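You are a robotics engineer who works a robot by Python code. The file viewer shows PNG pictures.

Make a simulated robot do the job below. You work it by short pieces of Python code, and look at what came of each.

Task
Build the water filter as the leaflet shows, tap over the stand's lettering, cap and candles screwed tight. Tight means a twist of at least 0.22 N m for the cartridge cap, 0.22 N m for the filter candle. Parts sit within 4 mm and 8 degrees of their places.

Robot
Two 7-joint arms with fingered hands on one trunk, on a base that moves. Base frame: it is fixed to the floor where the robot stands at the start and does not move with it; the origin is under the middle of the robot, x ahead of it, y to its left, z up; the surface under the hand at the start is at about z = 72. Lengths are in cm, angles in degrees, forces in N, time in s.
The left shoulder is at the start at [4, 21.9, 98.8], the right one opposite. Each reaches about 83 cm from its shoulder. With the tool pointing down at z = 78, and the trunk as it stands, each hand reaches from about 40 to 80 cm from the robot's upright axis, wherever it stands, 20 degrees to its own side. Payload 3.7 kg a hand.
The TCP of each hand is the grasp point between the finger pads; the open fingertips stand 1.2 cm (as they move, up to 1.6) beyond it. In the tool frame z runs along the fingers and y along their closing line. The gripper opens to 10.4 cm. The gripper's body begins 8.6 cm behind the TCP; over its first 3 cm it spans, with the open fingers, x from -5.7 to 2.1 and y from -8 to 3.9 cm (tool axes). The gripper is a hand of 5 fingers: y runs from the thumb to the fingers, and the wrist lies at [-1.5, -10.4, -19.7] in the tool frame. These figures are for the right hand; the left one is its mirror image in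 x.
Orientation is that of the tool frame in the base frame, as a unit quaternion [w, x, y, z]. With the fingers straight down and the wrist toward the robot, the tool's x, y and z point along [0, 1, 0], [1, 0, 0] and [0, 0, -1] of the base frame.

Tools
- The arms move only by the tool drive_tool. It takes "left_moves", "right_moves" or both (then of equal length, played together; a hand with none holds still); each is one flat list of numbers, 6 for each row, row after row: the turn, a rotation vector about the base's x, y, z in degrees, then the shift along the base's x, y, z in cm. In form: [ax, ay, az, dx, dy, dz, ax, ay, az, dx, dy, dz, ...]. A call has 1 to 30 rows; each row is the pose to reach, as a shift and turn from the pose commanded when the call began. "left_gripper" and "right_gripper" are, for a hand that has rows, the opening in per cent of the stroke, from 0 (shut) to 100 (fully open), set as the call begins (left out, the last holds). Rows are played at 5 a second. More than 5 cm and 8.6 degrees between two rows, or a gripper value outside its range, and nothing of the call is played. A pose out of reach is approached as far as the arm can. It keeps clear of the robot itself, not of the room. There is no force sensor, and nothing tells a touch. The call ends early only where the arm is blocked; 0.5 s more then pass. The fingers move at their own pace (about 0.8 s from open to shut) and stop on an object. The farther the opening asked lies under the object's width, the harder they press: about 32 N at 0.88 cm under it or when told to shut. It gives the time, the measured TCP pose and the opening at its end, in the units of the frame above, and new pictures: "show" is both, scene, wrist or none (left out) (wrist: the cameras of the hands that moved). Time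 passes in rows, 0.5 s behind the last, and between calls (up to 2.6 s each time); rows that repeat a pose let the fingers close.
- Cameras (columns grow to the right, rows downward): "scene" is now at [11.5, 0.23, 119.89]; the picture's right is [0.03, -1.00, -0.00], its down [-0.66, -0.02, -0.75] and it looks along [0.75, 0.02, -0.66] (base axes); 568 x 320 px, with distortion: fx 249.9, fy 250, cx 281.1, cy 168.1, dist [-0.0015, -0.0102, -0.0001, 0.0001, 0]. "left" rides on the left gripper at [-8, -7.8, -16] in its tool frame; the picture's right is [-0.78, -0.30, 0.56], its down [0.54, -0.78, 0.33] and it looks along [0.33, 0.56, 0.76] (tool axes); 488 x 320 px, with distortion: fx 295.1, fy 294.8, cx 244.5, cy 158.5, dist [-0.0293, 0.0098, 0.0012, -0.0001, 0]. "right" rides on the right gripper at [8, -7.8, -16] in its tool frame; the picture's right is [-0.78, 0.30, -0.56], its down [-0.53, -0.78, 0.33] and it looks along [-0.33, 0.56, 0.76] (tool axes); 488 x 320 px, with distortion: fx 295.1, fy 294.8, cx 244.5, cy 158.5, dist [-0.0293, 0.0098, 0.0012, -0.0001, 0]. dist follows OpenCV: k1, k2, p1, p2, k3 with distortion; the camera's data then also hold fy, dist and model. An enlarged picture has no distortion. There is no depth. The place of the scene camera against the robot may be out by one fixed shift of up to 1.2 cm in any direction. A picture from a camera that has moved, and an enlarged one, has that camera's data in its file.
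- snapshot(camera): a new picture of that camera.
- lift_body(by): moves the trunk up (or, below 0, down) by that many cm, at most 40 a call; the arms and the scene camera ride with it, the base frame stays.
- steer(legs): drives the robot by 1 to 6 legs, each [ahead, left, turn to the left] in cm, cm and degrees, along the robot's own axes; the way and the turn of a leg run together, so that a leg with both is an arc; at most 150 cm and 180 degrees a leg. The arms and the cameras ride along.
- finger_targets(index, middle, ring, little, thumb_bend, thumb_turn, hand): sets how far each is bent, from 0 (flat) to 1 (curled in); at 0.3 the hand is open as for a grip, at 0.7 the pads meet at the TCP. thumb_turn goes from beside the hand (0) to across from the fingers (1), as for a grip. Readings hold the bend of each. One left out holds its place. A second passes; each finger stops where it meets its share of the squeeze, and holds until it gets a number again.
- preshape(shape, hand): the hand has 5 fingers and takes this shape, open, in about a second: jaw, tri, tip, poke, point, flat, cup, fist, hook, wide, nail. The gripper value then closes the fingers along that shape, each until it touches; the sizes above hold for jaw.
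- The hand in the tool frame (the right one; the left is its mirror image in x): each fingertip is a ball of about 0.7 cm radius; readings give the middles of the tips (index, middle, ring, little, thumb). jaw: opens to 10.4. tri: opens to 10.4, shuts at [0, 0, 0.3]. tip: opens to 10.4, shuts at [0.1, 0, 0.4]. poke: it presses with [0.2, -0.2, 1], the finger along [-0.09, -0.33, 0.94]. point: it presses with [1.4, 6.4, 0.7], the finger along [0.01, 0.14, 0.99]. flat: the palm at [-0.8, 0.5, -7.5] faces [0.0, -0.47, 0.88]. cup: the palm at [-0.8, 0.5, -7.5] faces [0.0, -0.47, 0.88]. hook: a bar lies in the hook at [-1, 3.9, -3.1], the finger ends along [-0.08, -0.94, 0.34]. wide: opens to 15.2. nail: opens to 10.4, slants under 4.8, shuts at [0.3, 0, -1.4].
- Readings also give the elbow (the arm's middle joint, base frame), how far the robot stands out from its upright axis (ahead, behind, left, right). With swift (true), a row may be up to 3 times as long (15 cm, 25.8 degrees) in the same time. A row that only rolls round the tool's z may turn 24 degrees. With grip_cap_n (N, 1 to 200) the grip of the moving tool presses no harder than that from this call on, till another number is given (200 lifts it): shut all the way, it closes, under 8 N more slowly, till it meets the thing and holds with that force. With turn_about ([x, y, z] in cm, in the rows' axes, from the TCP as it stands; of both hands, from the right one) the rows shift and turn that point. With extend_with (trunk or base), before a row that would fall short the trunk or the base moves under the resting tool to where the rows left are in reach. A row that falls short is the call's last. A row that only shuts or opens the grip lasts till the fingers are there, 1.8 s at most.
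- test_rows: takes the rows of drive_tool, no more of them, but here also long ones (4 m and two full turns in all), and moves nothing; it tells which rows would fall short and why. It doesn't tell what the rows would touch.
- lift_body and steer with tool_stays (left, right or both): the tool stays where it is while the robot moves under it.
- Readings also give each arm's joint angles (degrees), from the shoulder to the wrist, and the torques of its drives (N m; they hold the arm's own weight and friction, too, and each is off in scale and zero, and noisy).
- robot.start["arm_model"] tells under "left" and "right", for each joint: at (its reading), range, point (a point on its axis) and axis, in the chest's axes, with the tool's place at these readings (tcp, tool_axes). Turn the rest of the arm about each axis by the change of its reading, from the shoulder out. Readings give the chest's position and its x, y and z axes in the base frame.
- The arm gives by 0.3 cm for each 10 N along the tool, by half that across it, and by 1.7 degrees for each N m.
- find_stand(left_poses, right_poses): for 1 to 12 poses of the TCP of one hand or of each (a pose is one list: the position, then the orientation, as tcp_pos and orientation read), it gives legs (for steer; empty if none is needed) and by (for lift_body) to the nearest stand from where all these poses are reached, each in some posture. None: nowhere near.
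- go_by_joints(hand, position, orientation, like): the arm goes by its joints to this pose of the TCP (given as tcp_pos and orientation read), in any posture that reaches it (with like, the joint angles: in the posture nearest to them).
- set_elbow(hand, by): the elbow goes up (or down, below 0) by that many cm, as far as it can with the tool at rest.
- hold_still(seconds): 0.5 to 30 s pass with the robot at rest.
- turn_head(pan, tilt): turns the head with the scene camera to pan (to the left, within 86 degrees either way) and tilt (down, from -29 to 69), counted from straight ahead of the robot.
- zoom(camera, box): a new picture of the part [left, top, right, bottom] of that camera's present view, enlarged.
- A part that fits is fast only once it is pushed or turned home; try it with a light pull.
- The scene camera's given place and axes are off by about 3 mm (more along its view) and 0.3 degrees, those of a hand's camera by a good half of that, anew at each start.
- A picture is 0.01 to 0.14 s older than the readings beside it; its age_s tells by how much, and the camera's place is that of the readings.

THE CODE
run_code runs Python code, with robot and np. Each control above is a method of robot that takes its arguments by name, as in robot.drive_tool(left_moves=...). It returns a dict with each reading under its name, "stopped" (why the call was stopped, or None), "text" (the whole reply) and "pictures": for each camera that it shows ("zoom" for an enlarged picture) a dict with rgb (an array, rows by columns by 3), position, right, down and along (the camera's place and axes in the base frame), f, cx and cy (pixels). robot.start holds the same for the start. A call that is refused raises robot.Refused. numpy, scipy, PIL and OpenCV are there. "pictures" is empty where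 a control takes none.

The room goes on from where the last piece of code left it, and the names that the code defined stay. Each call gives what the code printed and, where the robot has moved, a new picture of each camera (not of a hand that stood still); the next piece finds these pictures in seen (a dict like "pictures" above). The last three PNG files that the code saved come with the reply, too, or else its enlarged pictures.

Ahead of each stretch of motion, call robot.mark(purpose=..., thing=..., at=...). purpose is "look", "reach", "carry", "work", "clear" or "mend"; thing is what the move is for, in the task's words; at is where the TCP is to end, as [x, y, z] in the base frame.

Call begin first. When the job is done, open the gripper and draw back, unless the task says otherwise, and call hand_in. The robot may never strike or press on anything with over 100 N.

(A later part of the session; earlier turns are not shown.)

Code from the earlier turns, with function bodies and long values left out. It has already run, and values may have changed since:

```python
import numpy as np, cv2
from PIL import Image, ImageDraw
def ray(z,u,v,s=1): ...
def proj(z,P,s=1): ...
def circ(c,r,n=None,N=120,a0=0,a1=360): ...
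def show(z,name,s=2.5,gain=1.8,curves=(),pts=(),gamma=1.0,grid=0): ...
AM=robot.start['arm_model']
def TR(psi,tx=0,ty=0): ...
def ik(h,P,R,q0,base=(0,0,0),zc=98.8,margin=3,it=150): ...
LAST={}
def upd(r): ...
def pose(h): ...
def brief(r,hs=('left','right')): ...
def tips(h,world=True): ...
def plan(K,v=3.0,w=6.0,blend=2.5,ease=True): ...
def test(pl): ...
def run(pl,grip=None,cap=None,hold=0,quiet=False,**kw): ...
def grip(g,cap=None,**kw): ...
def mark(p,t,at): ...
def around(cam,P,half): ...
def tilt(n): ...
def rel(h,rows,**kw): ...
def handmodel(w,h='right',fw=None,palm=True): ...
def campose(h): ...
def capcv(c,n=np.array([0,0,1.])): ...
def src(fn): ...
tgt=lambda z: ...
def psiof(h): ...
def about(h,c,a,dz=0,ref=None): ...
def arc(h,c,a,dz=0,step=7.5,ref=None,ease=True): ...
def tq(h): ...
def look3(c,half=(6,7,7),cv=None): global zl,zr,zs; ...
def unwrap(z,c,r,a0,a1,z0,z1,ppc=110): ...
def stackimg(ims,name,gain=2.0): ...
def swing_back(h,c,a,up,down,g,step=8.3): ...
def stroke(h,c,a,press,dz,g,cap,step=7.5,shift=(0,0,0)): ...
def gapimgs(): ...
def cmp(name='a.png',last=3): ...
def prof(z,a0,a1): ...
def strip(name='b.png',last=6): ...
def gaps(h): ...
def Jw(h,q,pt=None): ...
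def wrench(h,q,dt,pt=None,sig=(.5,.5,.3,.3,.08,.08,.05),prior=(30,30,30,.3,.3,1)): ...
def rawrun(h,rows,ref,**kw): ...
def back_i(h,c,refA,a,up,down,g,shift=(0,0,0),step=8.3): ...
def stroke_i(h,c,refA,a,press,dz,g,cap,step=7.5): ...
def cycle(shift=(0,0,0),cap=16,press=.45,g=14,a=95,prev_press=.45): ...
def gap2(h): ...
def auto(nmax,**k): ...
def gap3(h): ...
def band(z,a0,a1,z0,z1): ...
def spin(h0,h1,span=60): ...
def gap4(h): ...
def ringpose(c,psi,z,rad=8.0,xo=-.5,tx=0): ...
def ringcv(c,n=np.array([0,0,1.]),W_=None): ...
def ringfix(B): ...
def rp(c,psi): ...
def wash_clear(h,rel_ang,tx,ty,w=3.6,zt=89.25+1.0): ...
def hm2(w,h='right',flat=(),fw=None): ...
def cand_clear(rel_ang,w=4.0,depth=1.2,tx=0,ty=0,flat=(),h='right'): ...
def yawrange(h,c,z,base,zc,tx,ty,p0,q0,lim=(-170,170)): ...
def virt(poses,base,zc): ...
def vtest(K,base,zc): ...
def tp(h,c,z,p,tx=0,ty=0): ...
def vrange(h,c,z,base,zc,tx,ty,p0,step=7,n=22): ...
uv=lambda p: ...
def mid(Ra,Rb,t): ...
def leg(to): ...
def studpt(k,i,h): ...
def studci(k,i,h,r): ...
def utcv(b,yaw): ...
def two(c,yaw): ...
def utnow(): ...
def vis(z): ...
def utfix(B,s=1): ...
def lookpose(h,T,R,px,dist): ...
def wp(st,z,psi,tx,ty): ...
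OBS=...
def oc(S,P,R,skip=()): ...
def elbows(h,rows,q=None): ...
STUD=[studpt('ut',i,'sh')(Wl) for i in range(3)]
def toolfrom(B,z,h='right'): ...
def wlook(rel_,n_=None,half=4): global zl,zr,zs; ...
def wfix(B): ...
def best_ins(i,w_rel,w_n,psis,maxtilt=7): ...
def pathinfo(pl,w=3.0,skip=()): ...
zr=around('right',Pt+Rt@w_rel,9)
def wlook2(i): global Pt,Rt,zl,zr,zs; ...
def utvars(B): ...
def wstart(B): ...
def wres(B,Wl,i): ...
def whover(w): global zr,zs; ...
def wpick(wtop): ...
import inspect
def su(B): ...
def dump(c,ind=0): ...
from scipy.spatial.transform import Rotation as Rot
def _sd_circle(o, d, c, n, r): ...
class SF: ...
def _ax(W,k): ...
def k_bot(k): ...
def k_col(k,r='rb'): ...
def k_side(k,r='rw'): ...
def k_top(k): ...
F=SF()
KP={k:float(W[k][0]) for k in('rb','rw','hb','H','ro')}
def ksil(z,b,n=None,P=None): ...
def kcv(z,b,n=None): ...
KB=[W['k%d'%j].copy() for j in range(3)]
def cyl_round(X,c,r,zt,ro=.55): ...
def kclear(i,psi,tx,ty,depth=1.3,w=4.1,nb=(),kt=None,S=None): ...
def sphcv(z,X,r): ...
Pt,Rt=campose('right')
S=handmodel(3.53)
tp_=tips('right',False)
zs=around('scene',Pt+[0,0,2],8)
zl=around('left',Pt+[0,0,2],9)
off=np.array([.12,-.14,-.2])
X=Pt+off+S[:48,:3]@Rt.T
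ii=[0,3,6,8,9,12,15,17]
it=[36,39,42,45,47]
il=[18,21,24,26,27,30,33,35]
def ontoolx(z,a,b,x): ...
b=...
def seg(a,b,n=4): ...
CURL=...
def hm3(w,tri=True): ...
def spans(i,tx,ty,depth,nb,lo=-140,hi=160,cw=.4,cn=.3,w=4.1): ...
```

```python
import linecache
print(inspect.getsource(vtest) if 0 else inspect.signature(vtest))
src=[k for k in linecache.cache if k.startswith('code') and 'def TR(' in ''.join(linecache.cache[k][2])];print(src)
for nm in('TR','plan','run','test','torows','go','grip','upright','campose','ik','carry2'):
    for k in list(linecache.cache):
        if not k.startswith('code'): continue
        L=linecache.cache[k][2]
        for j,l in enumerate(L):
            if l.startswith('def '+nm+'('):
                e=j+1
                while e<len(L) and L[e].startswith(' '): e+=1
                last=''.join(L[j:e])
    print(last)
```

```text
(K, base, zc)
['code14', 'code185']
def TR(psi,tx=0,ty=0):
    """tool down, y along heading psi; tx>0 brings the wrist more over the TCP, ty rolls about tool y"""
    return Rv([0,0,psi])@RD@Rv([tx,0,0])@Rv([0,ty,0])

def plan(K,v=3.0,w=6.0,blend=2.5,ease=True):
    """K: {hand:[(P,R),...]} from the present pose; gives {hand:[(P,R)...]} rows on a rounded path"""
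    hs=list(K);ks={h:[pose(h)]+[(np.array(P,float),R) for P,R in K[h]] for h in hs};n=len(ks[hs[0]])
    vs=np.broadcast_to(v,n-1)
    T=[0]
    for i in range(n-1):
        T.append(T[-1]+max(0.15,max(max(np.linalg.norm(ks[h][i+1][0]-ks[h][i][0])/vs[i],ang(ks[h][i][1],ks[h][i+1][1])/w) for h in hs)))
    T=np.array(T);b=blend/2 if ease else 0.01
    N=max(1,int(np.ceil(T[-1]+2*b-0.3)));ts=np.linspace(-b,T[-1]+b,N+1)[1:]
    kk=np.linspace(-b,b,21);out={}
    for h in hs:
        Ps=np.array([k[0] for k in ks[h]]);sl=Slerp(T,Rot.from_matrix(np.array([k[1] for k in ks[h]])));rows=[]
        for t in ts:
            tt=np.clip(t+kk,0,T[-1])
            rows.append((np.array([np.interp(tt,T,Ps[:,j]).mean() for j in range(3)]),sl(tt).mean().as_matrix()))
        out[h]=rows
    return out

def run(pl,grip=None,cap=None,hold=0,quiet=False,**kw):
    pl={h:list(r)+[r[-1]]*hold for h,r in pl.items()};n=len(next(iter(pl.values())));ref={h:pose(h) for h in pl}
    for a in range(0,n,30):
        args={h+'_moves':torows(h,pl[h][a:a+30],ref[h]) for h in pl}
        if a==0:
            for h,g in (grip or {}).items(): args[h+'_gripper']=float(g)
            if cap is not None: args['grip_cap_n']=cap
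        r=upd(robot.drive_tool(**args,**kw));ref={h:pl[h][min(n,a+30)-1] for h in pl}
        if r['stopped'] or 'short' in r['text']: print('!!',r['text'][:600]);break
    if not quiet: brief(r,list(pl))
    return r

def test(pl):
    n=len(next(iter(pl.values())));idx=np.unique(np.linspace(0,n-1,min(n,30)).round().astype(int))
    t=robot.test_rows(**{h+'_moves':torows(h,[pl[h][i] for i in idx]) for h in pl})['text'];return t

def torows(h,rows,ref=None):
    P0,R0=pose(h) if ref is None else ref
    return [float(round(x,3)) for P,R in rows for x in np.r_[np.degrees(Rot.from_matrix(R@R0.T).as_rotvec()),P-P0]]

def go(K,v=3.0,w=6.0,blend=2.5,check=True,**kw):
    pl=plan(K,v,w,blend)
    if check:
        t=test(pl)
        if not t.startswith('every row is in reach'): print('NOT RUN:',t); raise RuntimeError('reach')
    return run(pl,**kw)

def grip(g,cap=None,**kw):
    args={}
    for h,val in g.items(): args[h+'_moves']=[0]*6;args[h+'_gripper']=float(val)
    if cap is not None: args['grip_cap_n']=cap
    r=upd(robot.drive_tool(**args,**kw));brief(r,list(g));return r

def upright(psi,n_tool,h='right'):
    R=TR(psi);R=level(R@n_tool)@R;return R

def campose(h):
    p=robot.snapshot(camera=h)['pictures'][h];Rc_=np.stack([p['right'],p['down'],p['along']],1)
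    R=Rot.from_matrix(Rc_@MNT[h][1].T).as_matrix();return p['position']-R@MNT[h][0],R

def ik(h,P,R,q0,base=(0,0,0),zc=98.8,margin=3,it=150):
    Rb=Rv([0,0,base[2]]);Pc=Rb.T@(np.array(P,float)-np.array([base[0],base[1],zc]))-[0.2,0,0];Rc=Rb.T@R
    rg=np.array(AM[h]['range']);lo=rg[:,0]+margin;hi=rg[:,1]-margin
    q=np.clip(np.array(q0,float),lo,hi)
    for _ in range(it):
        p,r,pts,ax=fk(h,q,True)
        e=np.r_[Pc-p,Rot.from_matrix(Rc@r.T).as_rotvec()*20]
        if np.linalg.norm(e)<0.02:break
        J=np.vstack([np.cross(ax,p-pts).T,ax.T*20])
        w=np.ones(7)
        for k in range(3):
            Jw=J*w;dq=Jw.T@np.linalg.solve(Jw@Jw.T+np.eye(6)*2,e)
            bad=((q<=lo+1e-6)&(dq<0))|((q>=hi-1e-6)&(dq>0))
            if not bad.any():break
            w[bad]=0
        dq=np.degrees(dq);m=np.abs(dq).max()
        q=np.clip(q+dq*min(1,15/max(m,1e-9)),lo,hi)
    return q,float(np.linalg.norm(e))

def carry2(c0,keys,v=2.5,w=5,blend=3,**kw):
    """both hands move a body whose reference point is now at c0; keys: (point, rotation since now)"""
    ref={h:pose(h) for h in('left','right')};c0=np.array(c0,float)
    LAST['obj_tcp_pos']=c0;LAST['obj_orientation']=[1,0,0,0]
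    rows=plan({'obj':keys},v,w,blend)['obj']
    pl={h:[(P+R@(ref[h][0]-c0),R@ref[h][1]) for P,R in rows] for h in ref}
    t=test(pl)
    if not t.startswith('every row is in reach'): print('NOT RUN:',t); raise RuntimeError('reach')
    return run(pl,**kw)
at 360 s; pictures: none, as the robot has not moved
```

```python
KTOP0=72.6+KP['H']
def pickclear(j,psi,tx,ty,others,w=5.0,depth=1.3):
    S=hm3(w);out=9
    for dz in(0,1,2,3):
        P,R=tp('right',KB[j],KTOP0-depth+dz,psi,tx,ty);X=P+S[:,:3]@R.T
        out=min([out]+[(cyl_round(X,KB[o],1.9,KTOP0)-S[:,3]).min() for o in others])
    return out
print([(p,round(pickclear(0,p,-2,16,(1,2)),1)) for p in range(-120,50,10)])
for tx,ty in((-2,16),(0,16),(-4,18),(0,12)):
    print(tx,ty,[(p,round(kclear(2,p,tx,ty,1.3,4.1,S=hm3(4.1))[0],2)) for p in range(-135,-55,5)])
tx,ty=-2,16
P0,R0=pose('right')
seq=[(P0+[0,0,14],R0),tp('right',KB[0],100,-40,tx,ty),tp('right',KB[0],KTOP0-1.3,-30,tx,ty),tp('right',KB[0],100,-40,tx,ty),tp('right',[56,-8],110,-55,tx,ty),tp('right',STUD[2],110,-65,tx,ty),tp('right',STUD[2],97,-65,tx,ty),tp('right',STUD[2],97,-95,tx,ty),tp('right',STUD[2],97,-115,tx,ty),tp('right',STUD[2],97,-125,tx,ty),tp('right',STUD[2],97,-135,tx,ty)]
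print(test({'right':seq}))
q=np.array(LAST['right_joint angles']);print(AM['right']['range'])
for P_,R_ in seq:
    q,e=ik('right',P_,R_,q,LAST['robot x, y, heading'],LAST['chest position'][2]);print(np.round(q),round(e,2))
```

```text
[(-120, np.float64(-0.7)), (-110, np.float64(0.0)), (-100, np.float64(0.8)), (-90, np.float64(0.7)), (-80, np.float64(0.8)), (-70, np.float64(1.0)), (-60, np.float64(1.2)), (-50, np.float64(1.3)), (-40, np.float64(1.3)), (-30, np.float64(1.4)), (-20, np.float64(1.5)), (-10, np.float64(0.9)), (0, np.float64(0.3)), (10, np.float64(-0.2)), (20, np.float64(-0.5)), (30, np.float64(-0.5)), (40, np.float64(-0.3))]
-2 16 [(-135, -0.02), (-130, 0.17), (-125, 0.37), (-120, 0.59), (-115, 0.81), (-110, 1.06), (-105, 1.31), (-100, 1.58), (-95, 1.85), (-90, 1.65), (-85, 1.39), (-80, 1.15), (-75, 0.86), (-70, 0.56), (-65, 0.27), (-60, 0.0)]
0 16 [(-135, 0.12), (-130, 0.31), (-125, 0.51), (-120, 0.72), (-115, 0.95), (-110, 1.19), (-105, 1.44), (-100, 1.7), (-95, 1.82), (-90, 1.55), (-85, 1.29), (-80, 1.04), (-75, 0.75), (-70, 0.45), (-65, 0.17), (-60, -0.11)]
-4 18 [(-135, -0.12), (-130, 0.08), (-125, 0.29), (-120, 0.52), (-115, 0.75), (-110, 1.0), (-105, 1.26), (-100, 1.54), (-95, 1.83), (-90, 1.76), (-85, 1.54), (-80, 1.31), (-75, 1.0), (-70, 0.7), (-65, 0.41), (-60, 0.14)]
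0 12 [(-135, 0.04), (-130, 0.21), (-125, 0.4), (-120, 0.6), (-115, 0.81), (-110, 1.04), (-105, 1.27), (-100, 1.52), (-95, 1.61), (-90, 1.35), (-85, 1.1), (-80, 0.86), (-75, 0.63), (-70, 0.38), (-65, 0.1), (-60, -0.16)]
every row is in reach
right fingertips at the last pose, as now bent (base frame): [[57.2, 9.2, 97.2], [56.0, 10.3, 96.7], [54.7, 11.5, 96.6], [53.4, 12.5, 97.4], [60.4, 13.2, 96.9]]
[[-66.0, 170.0], [-23.0, 147.0], [-147.0, 147.0], [2.0, 144.0], [-164.0, 164.0], [-115.0, 115.0], [-172.0, 172.0]]
[ 129.   -3. -114.   66.  114. -112.  139.] 0.01
[ 135.   70. -124.   98.   82.  -61.   60.] 0.01
[ 112.   70. -134.   97.   68.  -29.   63.] 0.0
[ 136.   69. -126.   98.   83.  -61.   60.] 0.0
[ 144.   44. -118.  105.   88.  -82.  100.] 0.02
[ 141.   10. -111.   92.   99.  -91.  127.] 0.0
[ 132.    8. -119.  105.   90.  -82.  144.] 0.0
[ 129.   -3. -120.   88.  105.  -96.  161.] 0.0
[ 128.  -10. -126.   74.  117. -103.  169.] 0.01
[ 131.  -17. -137.   67.  132. -101.  169.] 0.02
[ 130.  -20. -144.   59.  141. -105.  169.] 0.85
at 360 s; pictures: scene
```

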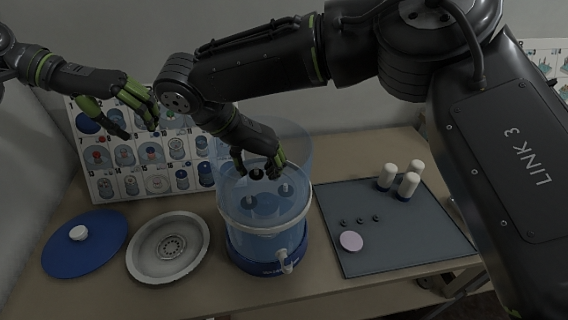

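```python
TXC,TYC=-3,17
for j,nm in enumerate(('k1','k2','k3')): OBS[nm]=(KB[j].copy(),2,KTOP0)
P0,R0=pose('right');Ph,Rh=tp('right',KB[0],KTOP0+3.4,-45,TXC,TYC)
K={'right':[(P0+[0,0,7],R0),(P0+[0,0,14.3],R0),(np.array([56.5,-4,105.]),mid(R0,Rh,.45)),(np.array([55.3,-20,97.]),mid(R0,Rh,.9)),(Ph+[0,0,4],Rh),(Ph,Rh)]}
pl=plan(K,v=3.6)
pathinfo(pl,3.7)
print([np.round(p,1).tolist() for p,q in pl['right']])
```

```text
rows 20 wall [1.3, 1.3, 1.3, 1.8, 2.6, 3.0, 2.8, 3.3, 3.4, 5.1, 7.6, 9.0, 9.0, 9.0, 9.0, 9.0, 9.0, 9.0, 9.0, 9.0] others 2.6 left hand 7.4 elbow v min -23 z min 111 every row is in reach
ri
[[58.5, 11.5, 91.8], [58.5, 11.5, 93.9], [58.5, 11.5, 97.1], [58.5, 11.5, 100.7], [58.4, 10.9, 103.5], [58.1, 8.9, 105.0], [57.7, 5.7, 105.2], [57.3, 2.2, 105.1], [56.9, -1.3, 105.0], [56.5, -4.6, 104.3], [56.2, -7.8, 103.1], [56.0, -11.0, 101.5], [55.7, -14.1, 99.9], [55.5, -17.2, 98.3], [55.3, -19.9, 96.2], [55.1, -22.0, 93.6], [55.0, -23.6, 90.5], [54.9, -24.6, 87.5], [54.9, -24.9, 85.5], [54.9, -24.9, 84.7]]
at 360 s; pictures: scene
```

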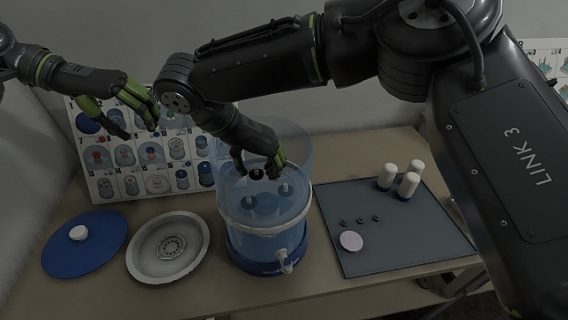

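```python
mark('reach','filter candle',tp('right',KB[0],KTOP0-1.3,-45,TXC,TYC)[0])
r=run(pl)
r=upd(robot.preshape(shape='tri',hand='right'));brief(r,['right']);print(LAST['right_fingertips'])
def klook(b,n=None,cams=('right','scene'),half=(7,9,9),ctr=5):
    global zr,zs,zl
    c=b+[0,0,ctr];Z_={}
    for cam,h,nm in zip(cams,half,'abc'):
        z=around(cam,c,h);Z_[cam]=z;show(z,nm+'.png',curves=kcv(z,b,n),gain=1.9)
    zr=Z_.get('right');zs=Z_.get('scene');zl=Z_.get('left')
klook(KB[0],half=(9,11))
```

```text
t 364.9 stopped None base [12.31, 26.43, -14.2] chest [12.52, 26.41, 106.63]
  right [ 54.83 -24.97  84.52] z [ 0.24  0.17 -0.95] psi -45.5 w 3.62 bend [0.56, 0.56, 0.56, 0.56, 0.56, 1.0] q [112.1, 73.6, -124.3, 104.9, 55.3, -47.1, 84.9]
t 365.8 stopped None base [12.31, 26.43, -14.2] chest [12.52, 26.41, 106.63]
  right [ 54.82 -24.97  84.53] z [ 0.24  0.17 -0.95] psi -45.5 w 9.84 bend [0.32, 0.31, 0.93, 0.93, 0.33, 0.98] q [112.1, 73.6, -124.3, 104.9, 55.3, -47.1, 84.9]
[[0.81, 5.53, 0.39], [-0.89, 5.78, 0.41], [-2.49, -0.78, -5.2], [-3.76, -0.93, -5.74], [0.02, -5.86, 0.19]]
at 366 s; pictures: scene, right, a.png, b.png
```

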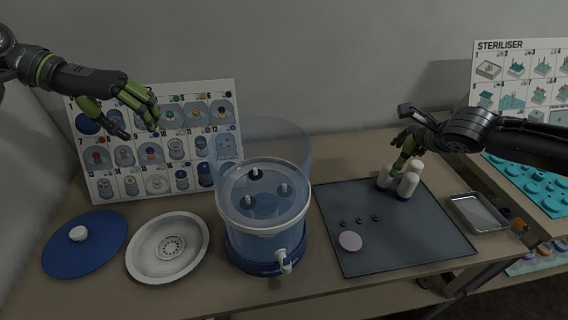

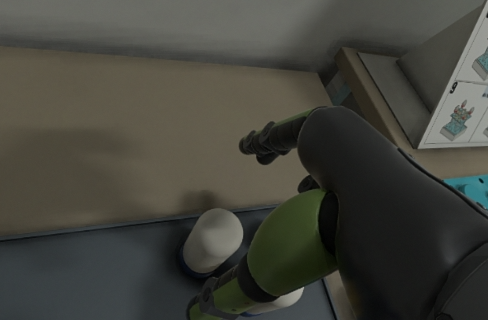

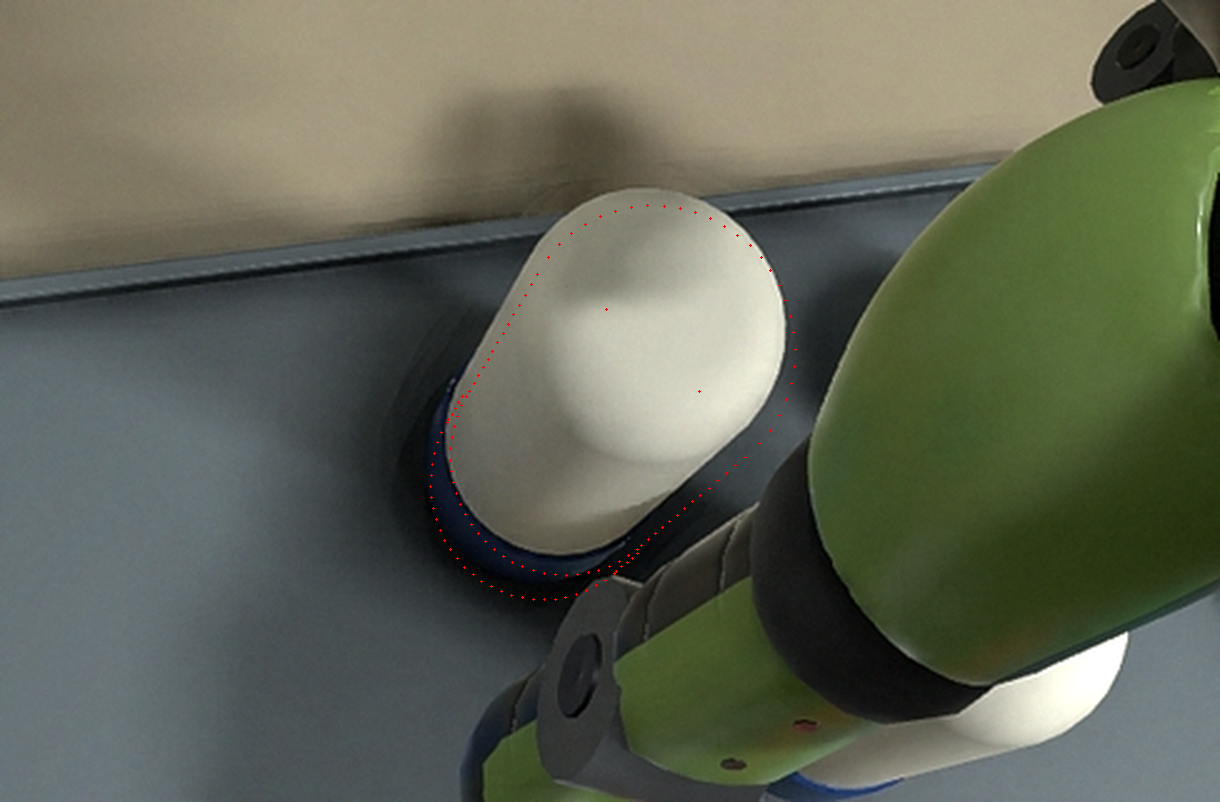

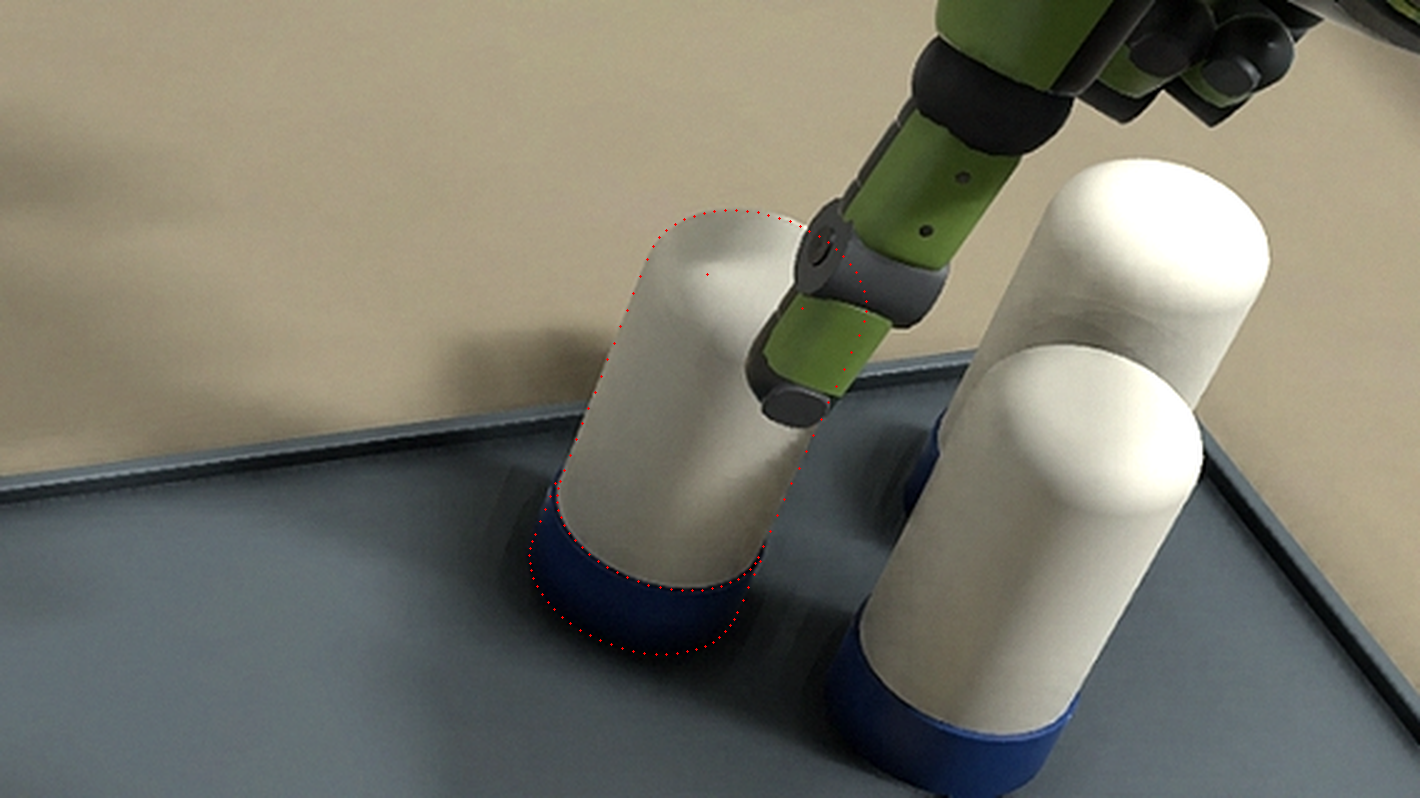

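```python
from scipy.ndimage import map_coordinates,gaussian_filter
CURL=[[(-3,2.9,-8,.95),(-2.8,1.9,-3.6,.9),(-2.6,-.3,-3.6,.85),(-2.5,-.8,-5.2,.8)],[(-4.7,2.1,-8,.9),(-4.3,1.2,-4.4,.85),(-4.0,-.5,-4.4,.8),(-3.76,-.93,-5.74,.75)]]
def occluded(z,X,occ):
    if occ is None: return np.zeros(len(X),bool)
    o=z['position'];d=X-o;L=np.linalg.norm(d,axis=1);d=d/L[:,None];C=occ[:,:3]-o;t=d@C.T
    dist=np.sqrt(np.maximum((C**2).sum(1)[None]-t**2,0));return((dist<occ[:,3][None]+.25)&(t<L[:,None]+3)).any(1)
def handocc(w=None):
    P,R=campose('right');S=hm3(LAST['right_gripper_width'] if w is None else w);return np.c_[P+S[:,:3]@R.T,S[:,3]]
def viewz(F,z):
    key=(z['cam'],tuple(np.round(z['position'],3)))
    if not hasattr(F,'W') or key not in F.Z: return z
    e=F.W['e%d'%F.Z.index(key)];Q=Rot.from_rotvec(np.radians(e[3:])).as_matrix();y=dict(z);y['position']=z['position']+e[:3]
    for k in('right','down','along'): y[k]=Q@z[k]
    return y
def kedges(z,zp,b,n,rng,occ,parts=('side','top','col'),thr=1.2):
    g=gaussian_filter(z['rgb'].astype(float)[...,:2].mean(2),.7);H_,W_=g.shape;A=ksil(zp,b,n);P2=dict(KP);out={}
    nn=np.array([0,0,1.]) if n is None else n
    for k in parts:
        X=A[k];X=X[1:-1] if k in('top',) else X[3:-3] if k in('col','bot') else X
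        p=np.array([proj(zp,x) for x in X]);tg=np.gradient(p,axis=0)
        if k in('side','bside'):
            h=len(p)//2;tg[:h]=p[h-1]-p[0];tg[h:]=p[-1]-p[h]
        nr=np.c_[tg[:,1],-tg[:,0]];nr/=np.linalg.norm(nr,axis=1)[:,None]
        ref=np.array([proj(zp,b+nn*(((x-b)@nn) if k in('side','bside') else 4.5)) for x in X]);nr*=np.sign(((p-ref)*nr).sum(1))[:,None]
        oc_=occluded(zp,X,occ);t=np.arange(-rng,rng+.01,.25);q=[]
        for pi,ni,o_ in zip(p,nr,oc_):
            if o_ or not(rng<pi[0]<W_-1-rng and rng<pi[1]<H_-1-rng): continue
            pr=np.mean([map_coordinates(g,[pi[1]+t*ni[1]+s*ni[0],pi[0]+t*ni[0]-s*ni[1]],order=1) for s in(-1,0,1)],0)
            d=-np.gradient(gaussian_filter(pr,2))*4
            if k in('bot','bside'): d=np.abs(d)
            j=d.argmax()
            if d[j]>thr and 0<j<len(t)-1: q.append(pi+t[j]*ni)
        if q: out[k]=np.array(q)
    return out
KFN={'side':('si',k_side),'top':('to',k_top),'col':('ci',lambda k:k_col(k,'rw')),'bot':('ci',k_bot),'bside':('si',lambda k:k_side(k,'rb'))}
def kfit(views,b,n=None,sb=(.5,.5,.08),st=None,extra=None,free=.02,occ='hand',rngs=(12,4,2.5),quiet=True,occ2=None):
    occ=handocc() if isinstance(occ,str) else occ;F0=None;b0=b.copy();n0=n
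    if occ2 is not None: occ=np.vstack([occ,occ2])
    for it,rng in enumerate(rngs):
        F=SF()
        if st is None: F.var('k',b0,np.array(sb))
        else: F.var('k',[*b0,*tilt(np.array([0,0,1.]) if n0 is None else n0)],np.array([*sb,st,st]))
        for k in KP: F.var(k,KP[k],free)
        E=[]
        for z,parts in views:
            e=kedges(z,z if F0 is None else viewz(F0,z),b,n,rng,occ,parts);E.append(e)
            for k,q in e.items(): F.add(z,KFN[k][0],q,KFN[k][1]('k'),sig=.6*max(1,len(q)/8)**.5,name=k,sc=1)
        if extra: extra(F)
        import io,contextlib
        with contextlib.redirect_stdout(io.StringIO()) if it<len(rngs)-1 else contextlib.nullcontext(): W=F.solve(quiet=tuple(KP) if free<.03 else ())
        b,n=_ax(W,'k');F0=F
    for (z,parts),e,nm in zip(views,E,'abc'):
        show(viewz(F,z),nm+'.png',curves=kcv(viewz(F,z),b,n),gain=1.9)
        im=np.array(Image.open(nm+'.png'))
        for q in e.values():
            for p in q: cv2.circle(im,(int((p[0]+.5)*2.5),int((p[1]+.5)*2.5)),3,(0,255,0),1)
        Image.fromarray(im).save(nm+'.png')
    return F,b,n
def toolfit(F,z):
    y=viewz(F,z);Rc_=np.stack([y['right'],y['down'],y['along']],1);Rz=np.stack([z['right'],z['down'],z['along']],1);Q=Rc_@Rz.T
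    P,R=campose('right');return y['position']+Q@(P-z['position']),Q@R
ALL=('side','top','col')
F,b,n=kfit([(zr,ALL),(zs,ALL+('bot',))],KB[0],free=.1)
Pt,Rt=toolfit(F,zr);print(b,Pt,campose('right')[0],pose('right')[0])
```

```text
Traceback (most recent call last):
  File "code189", line 63, in <module>
    F,b,n=kfit([(zr,ALL),(zs,ALL+('bot',))],KB[0],free=.1)
          ~~~~^^^^^^^^^^^^^^^^^^^^^^^^^^^^^^^^^^^^^^^^^^^^
  File "code189", line 46, in kfit
    e=kedges(z,z if F0 is None else viewz(F0,z),b,n,rng,occ,parts);E.append(e)
  File "code189", line 23, in kedges
    nr=np.c_[tg[:,1],-tg[:,0]];nr/=np.linalg.norm(nr,axis=1)[:,None]
             ~~^^^^^
IndexError: index 1 is out of bounds for axis 1 with size 1
at 366 s; pictures: none, as the robot has not moved
```

```python
src=''.join(linecache.cache['code189'][2])
src=src.replace("p=np.array([proj(zp,x) for x in X])","p=np.array([np.ravel(proj(zp,x)) for x in X])").replace("ref=np.array([proj(zp,b+nn*(((x-b)@nn) if k in('side','bside') else 4.5)) for x in X])","ref=np.array([np.ravel(proj(zp,b+nn*(((x-b)@nn) if k in('side','bside') else 4.5))) for x in X])")
exec(src)
o,d=ray(zr,*np.ravel(proj(zr,b)),1);print(np.cross(b-o,d/np.linalg.norm(d)))
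```

```text
cost 9.8 n 36
  k [ 54.65 -24.64  72.58] +- [0.2  0.22 0.08]
  rb [1.95] +- [0.06]
  rw [1.88] +- [0.01]
  hb [1.76] +- [0.1]
  H [8.31] +- [0.07]
  ro [0.53] +- [0.09]
  worst [(1.0, 'scene', 'bot'), (0.3, 'scene', 'side'), (0.1, 'scene', 'top')]
[ 54.65 -24.64  72.58] [ 54.94 -24.89  84.59] [ 54.94 -24.89  84.59] [ 54.82 -24.97  84.53]
[ 0. -0.  0.]
at 366 s; pictures: a.png, b.png
```

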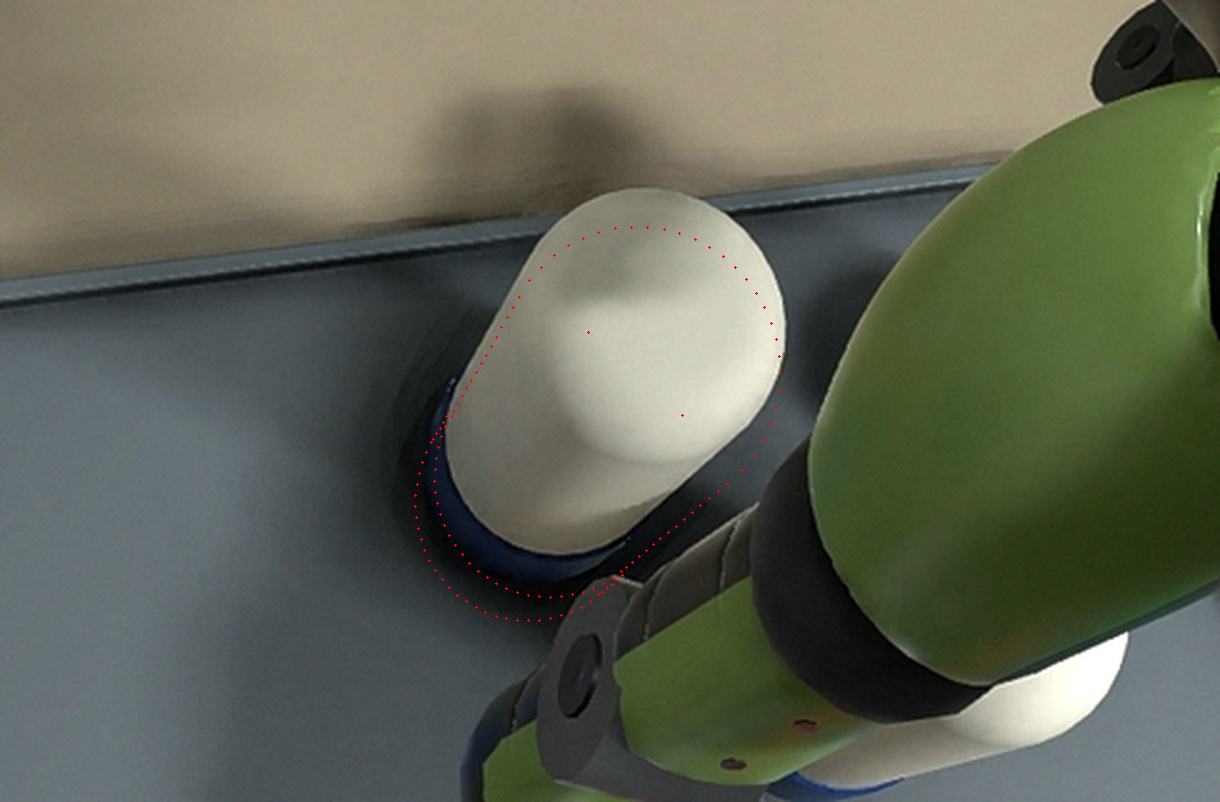

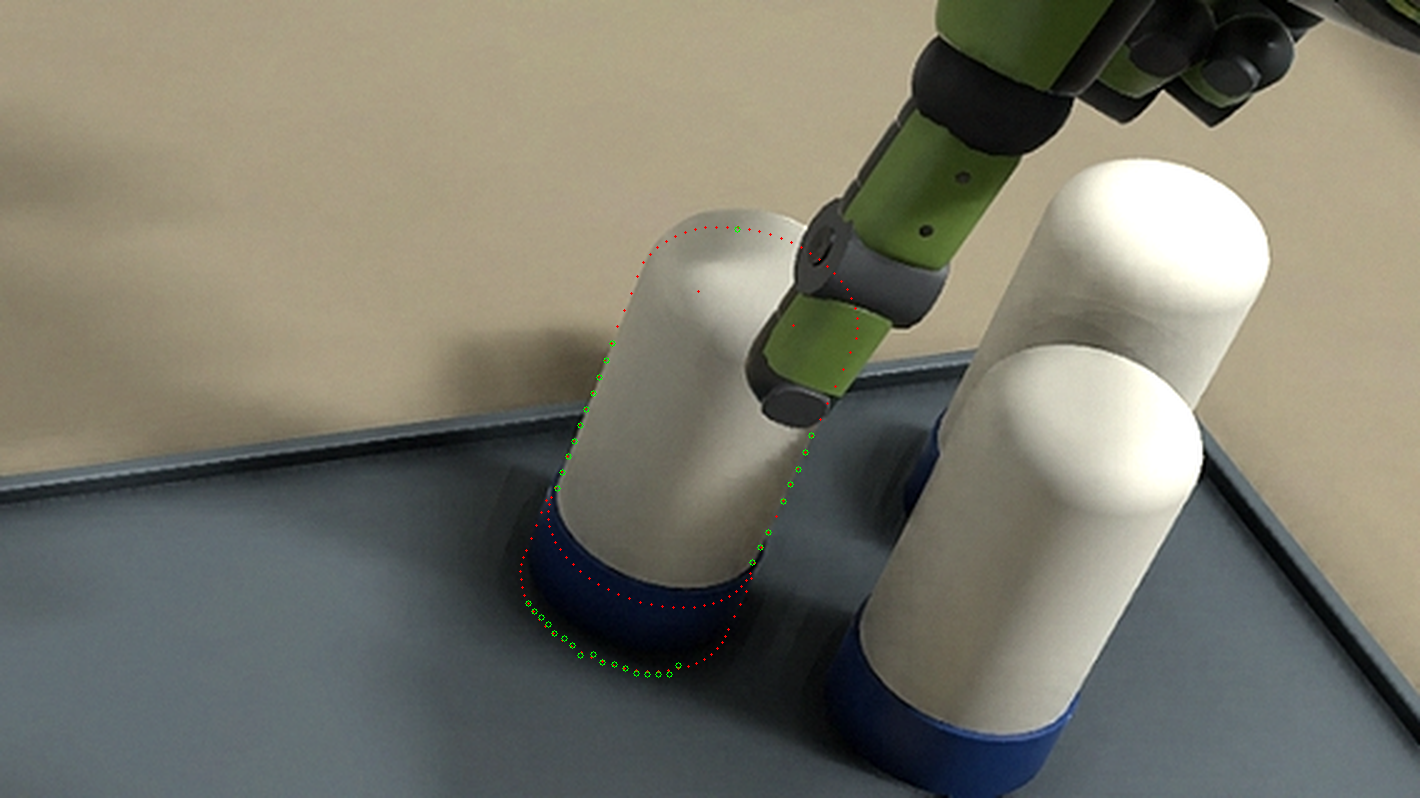

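```python
def ksil(z,b,n=None,P=None):
    P=P or KP;n=np.array([0,0,1.]) if n is None else n;o=z['position'];w=o-b;w=w-(w@n)*n;D=np.linalg.norm(w);e1=w/D;e2=np.cross(n,e1);out={}
    a=np.arccos(min(.99,P['rw']/D));E=lambda t:np.cos(t)*e1+np.sin(t)*e2
    out['side']=np.array([b+h*n+P['rw']*E(s*a) for s in(1,-1) for h in np.linspace(P['hb']+.4,P['H']-P['ro']-.3,14)])
    out['bside']=np.array([b+h*n+P['rb']*E(s*a) for s in(1,-1) for h in np.linspace(.2,P['hb']-.1,5)])
    out['bot']=np.array([b+P['rb']*E(t) for t in np.linspace(-a,a,30)])
    out['col']=np.array([b+P['hb']*n+P['rw']*E(t) for t in np.linspace(-a,a,30)])
    T=[]
    for t in np.linspace(a,2*np.pi-a,30):
        c=b+(P['H']-P['ro'])*n+(P['rw']-P['ro'])*E(t);d=c-o;m=np.cross(d,np.cross(n,E(t)));m/=np.linalg.norm(m);m*=np.sign(m@(E(t)+n));T.append(c+P['ro']*m)
    out['top']=np.array(T);return out
def occluded(z,X,occ):
    if occ is None: return np.zeros(len(X),bool)
    o=z['position'];d=X-o;L=np.linalg.norm(d,axis=1);d=d/L[:,None];C=occ[:,:3]-o;keep=np.linalg.norm(C,axis=1)>occ[:,3]+1;C=C[keep];rr=occ[keep,3];t=d@C.T
    dist=np.sqrt(np.maximum((C**2).sum(1)[None]-t**2,0));return((dist<rr[None]+.2)&(t>0)&(t<L[:,None]+.5)).any(1)
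F,b,n=kfit([(zr,ALL),(zs,ALL)],KB[0],free=.15)
Pt,Rt=toolfit(F,zr);print(b,Pt,campose('right')[0],pose('right')[0])
```

```text
cost 3.1 n 125
  k [ 55.09 -25.07  72.56] +- [0.11 0.12 0.08]
  rb [1.96] +- [0.15]
  rw [1.9] +- [0.01]
  hb [1.67] +- [0.1]
  H [8.31] +- [0.11]
  ro [0.64] +- [0.12]
  worst [(0.3, 'scene', 'side'), (0.2, 'scene', 'top'), (0.2, 'right', 'top'), (0.1, 'scene', 'col'), (0.1, 'right', 'side')]
[ 55.09 -25.07  72.56] [ 54.85 -24.9   84.67] [ 54.94 -24.89  84.59] [ 54.82 -24.97  84.53]
at 366 s; pictures: a.png, b.png
```

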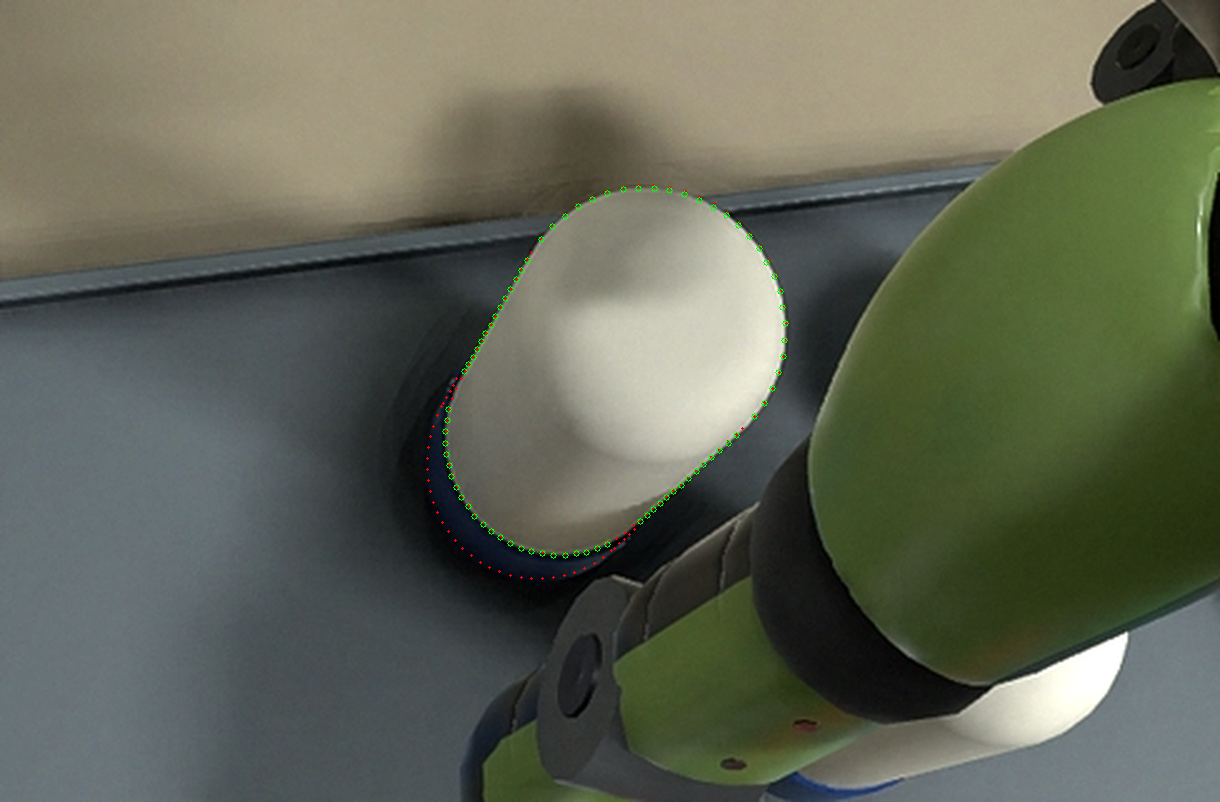

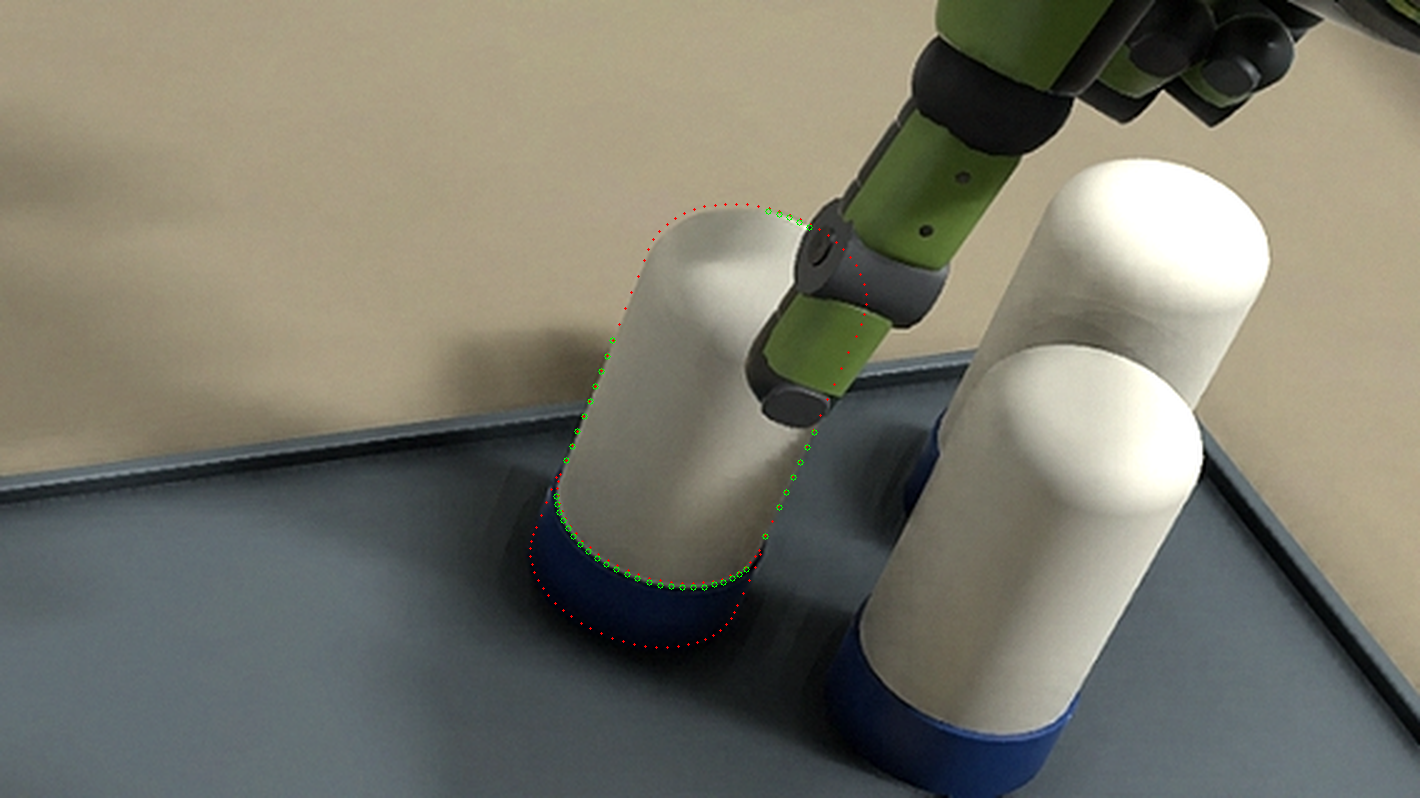

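```python
KP.update(hb=1.68,ro=.64,H=8.3,rb=1.98,rw=1.9)
GO=np.array([-.03,0,.37]);DEP=1.35
def tpk(c,z,p,tx,ty):
    R=TR(p,tx,ty);return np.array([c[0],c[1],z])-R@GO,R
def kdown(b,Pt,Rt,g=50):
    d=b+[0,0,KP['H']-DEP]-(Pt+Rt@GO);print('move',d)
    return rel('right',[d*[.4,.4,.08],d*[.9,.9,.25],d*[1,1,.5],d*[1,1,.75],d*[1,1,.93],d],right_gripper=g)
r=kdown(b,Pt,Rt)
KB[0]=b.copy()
klook(b,half=(7,10))
F,b,n=kfit([(zr,ALL),(zs,ALL)],b)
Pt,Rt=toolfit(F,zr);print('grip point in tool',Rt.T@(b+[0,0,KP['H']-DEP]-Pt))
```

```text
move [ 0.18 -0.22 -4.8 ]
t 367.5 stopped None base [12.31, 26.43, -14.2] chest [12.54, 26.45, 106.96]
  right [ 55.12 -25.01  79.81] z [ 0.24  0.17 -0.95] psi -45.6 w 5.12 bend [0.5, 0.5, 0.95, 0.96, 0.5, 1.0] q [100.3, 72.2, -119.7, 102.0, 47.8, -42.4, 90.3]
  tq [10.98, -2.44, 6.81, -0.08, -0.39, 0.36, -0.05] tips [[0.8, 3.34, 0.38], [-0.85, 3.22, 0.4], [-2.53, -0.7, -5.52], [-3.61, -0.82, -6.22], [0.03, -3.43, 0.25]]
cost 16.9 n 112
  k [ 54.98 -25.02  72.59] +- [0.11 0.11 0.07]
  worst [(0.9, 'scene', 'top'), (0.7, 'right', 'top'), (0.6, 'scene', 'side'), (0.2, 'scene', 'col'), (0.2, 'right', 'side')]
grip point in tool [-0.04 -0.12  0.27]
at 368 s; pictures: scene, right, a.png, b.png
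```

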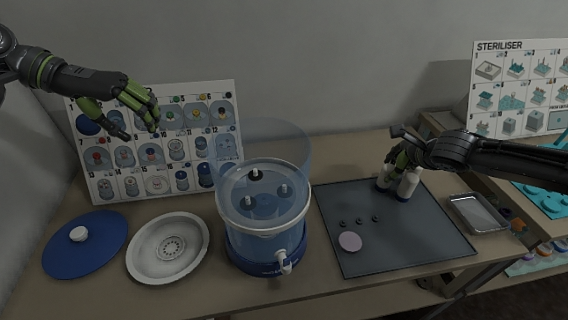

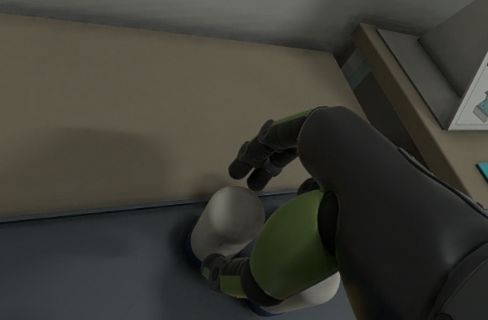

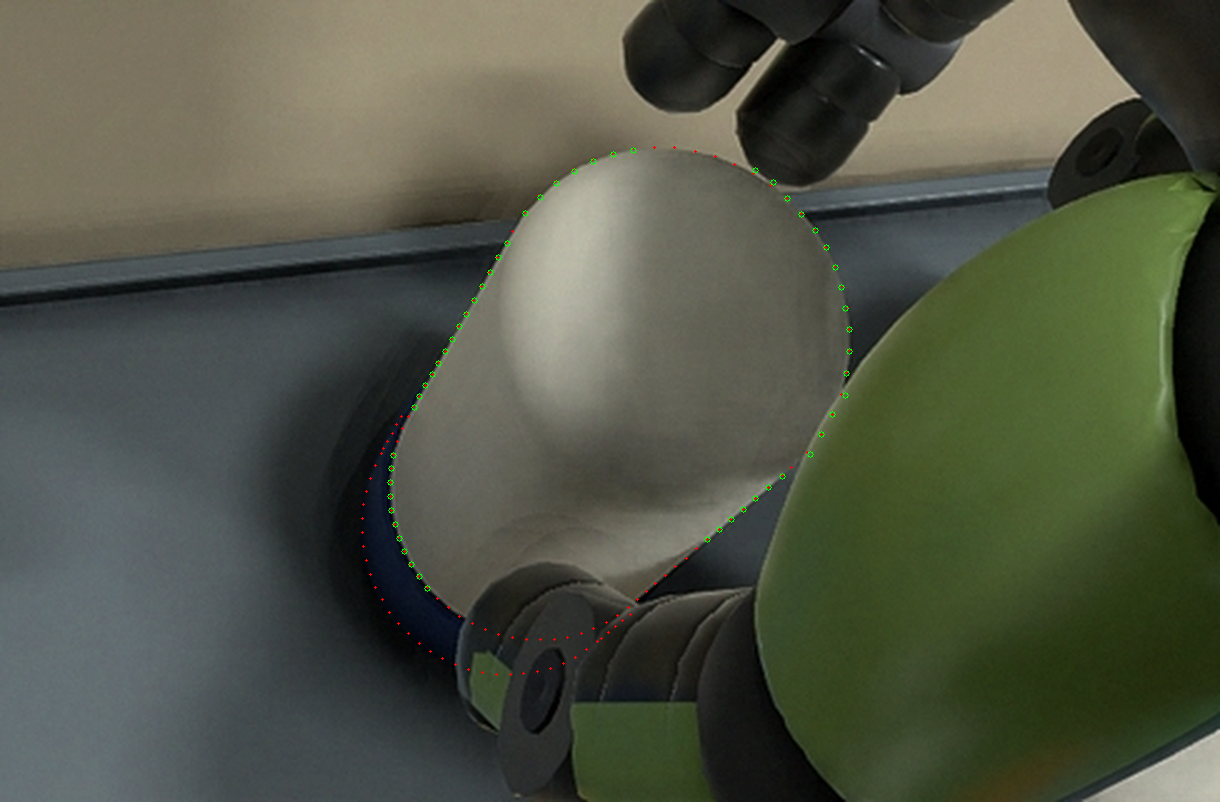

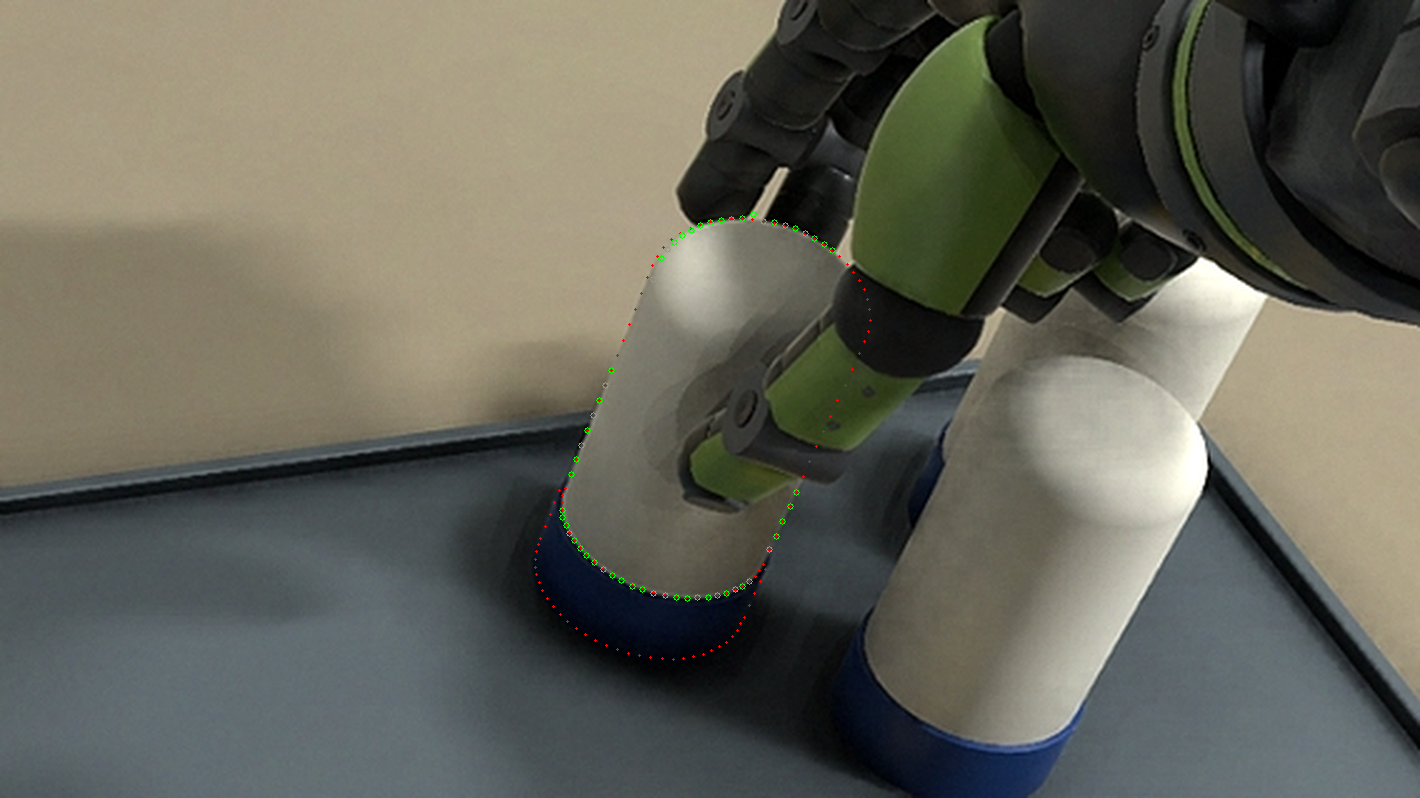

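```python
r=grip({'right':24},cap=14);print(LAST['right_fingertips'])
mark('carry','filter candle',[STUD[2][0],STUD[2][1],97.5])
r=rel('right',[[0,0,.4],[0,0,1.3],[0,0,2.5],[0,0,3.0]])
b0=b+[0,0,3.0]
klook(b0,half=(7,10))
F,b,n=kfit([(zr,ALL),(zs,ALL)],b0,sb=(.6,.6,.3),st=4)
Pt,Rt=toolfit(F,zr);k_rel=Rt.T@(b-Pt);k_n=Rt.T@n;print('in tool',k_rel,k_n,'grip pt',k_rel+k_n*(KP['H']-DEP))
```

```text
t 368.6 stopped None base [12.31, 26.43, -14.2] chest [12.54, 26.45, 106.94]
  right [ 55.11 -25.01  79.82] z [ 0.24  0.17 -0.95] psi -45.6 w 3.2 bend [0.58, 0.58, 0.98, 0.99, 0.57, 1.0] q [100.3, 72.2, -119.8, 102.0, 47.8, -42.5, 90.3]
[[0.84, 2.19, 0.38], [-0.77, 2.24, 0.31], [-2.51, -0.69, -6.03], [-3.64, -0.73, -6.62], [0.02, -2.31, 0.17]]
t 369.8 stopped None base [12.31, 26.43, -14.2] chest [12.54, 26.45, 106.94]
  right [ 55.03 -25.22  82.87] z [ 0.24  0.17 -0.95] psi -45.6 w 3.18 bend [0.58, 0.58, 1.0, 1.0, 0.57, 1.0] q [103.6, 73.5, -117.8, 103.4, 52.5, -46.0, 85.5]
  tq [10.96, -3.22, 7.5, -0.58, -0.4, 0.48, -0.04] tips [[0.84, 2.19, 0.38], [-0.77, 2.24, 0.31], [-2.59, -0.55, -6.47], [-3.7, -0.58, -6.99], [0.02, -2.3, 0.32]]
cost 14.5 n 102
  k [ 55.15 -25.13  75.63   0.34  -0.66] +- [0.11 0.12 0.14 0.22 0.32]
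  worst [(0.8, 'scene', 'side'), (0.7, 'right', 'top'), (0.5, 'scene', 'top'), (0.5, 'right', 'side'), (0.3, 'right', 'col')]
in tool [-2.08 -0.32  6.95] [ 0.29  0.06 -0.96] grip pt [-0.07  0.13  0.31]
at 370 s; pictures: scene, right, a.png, b.png
```

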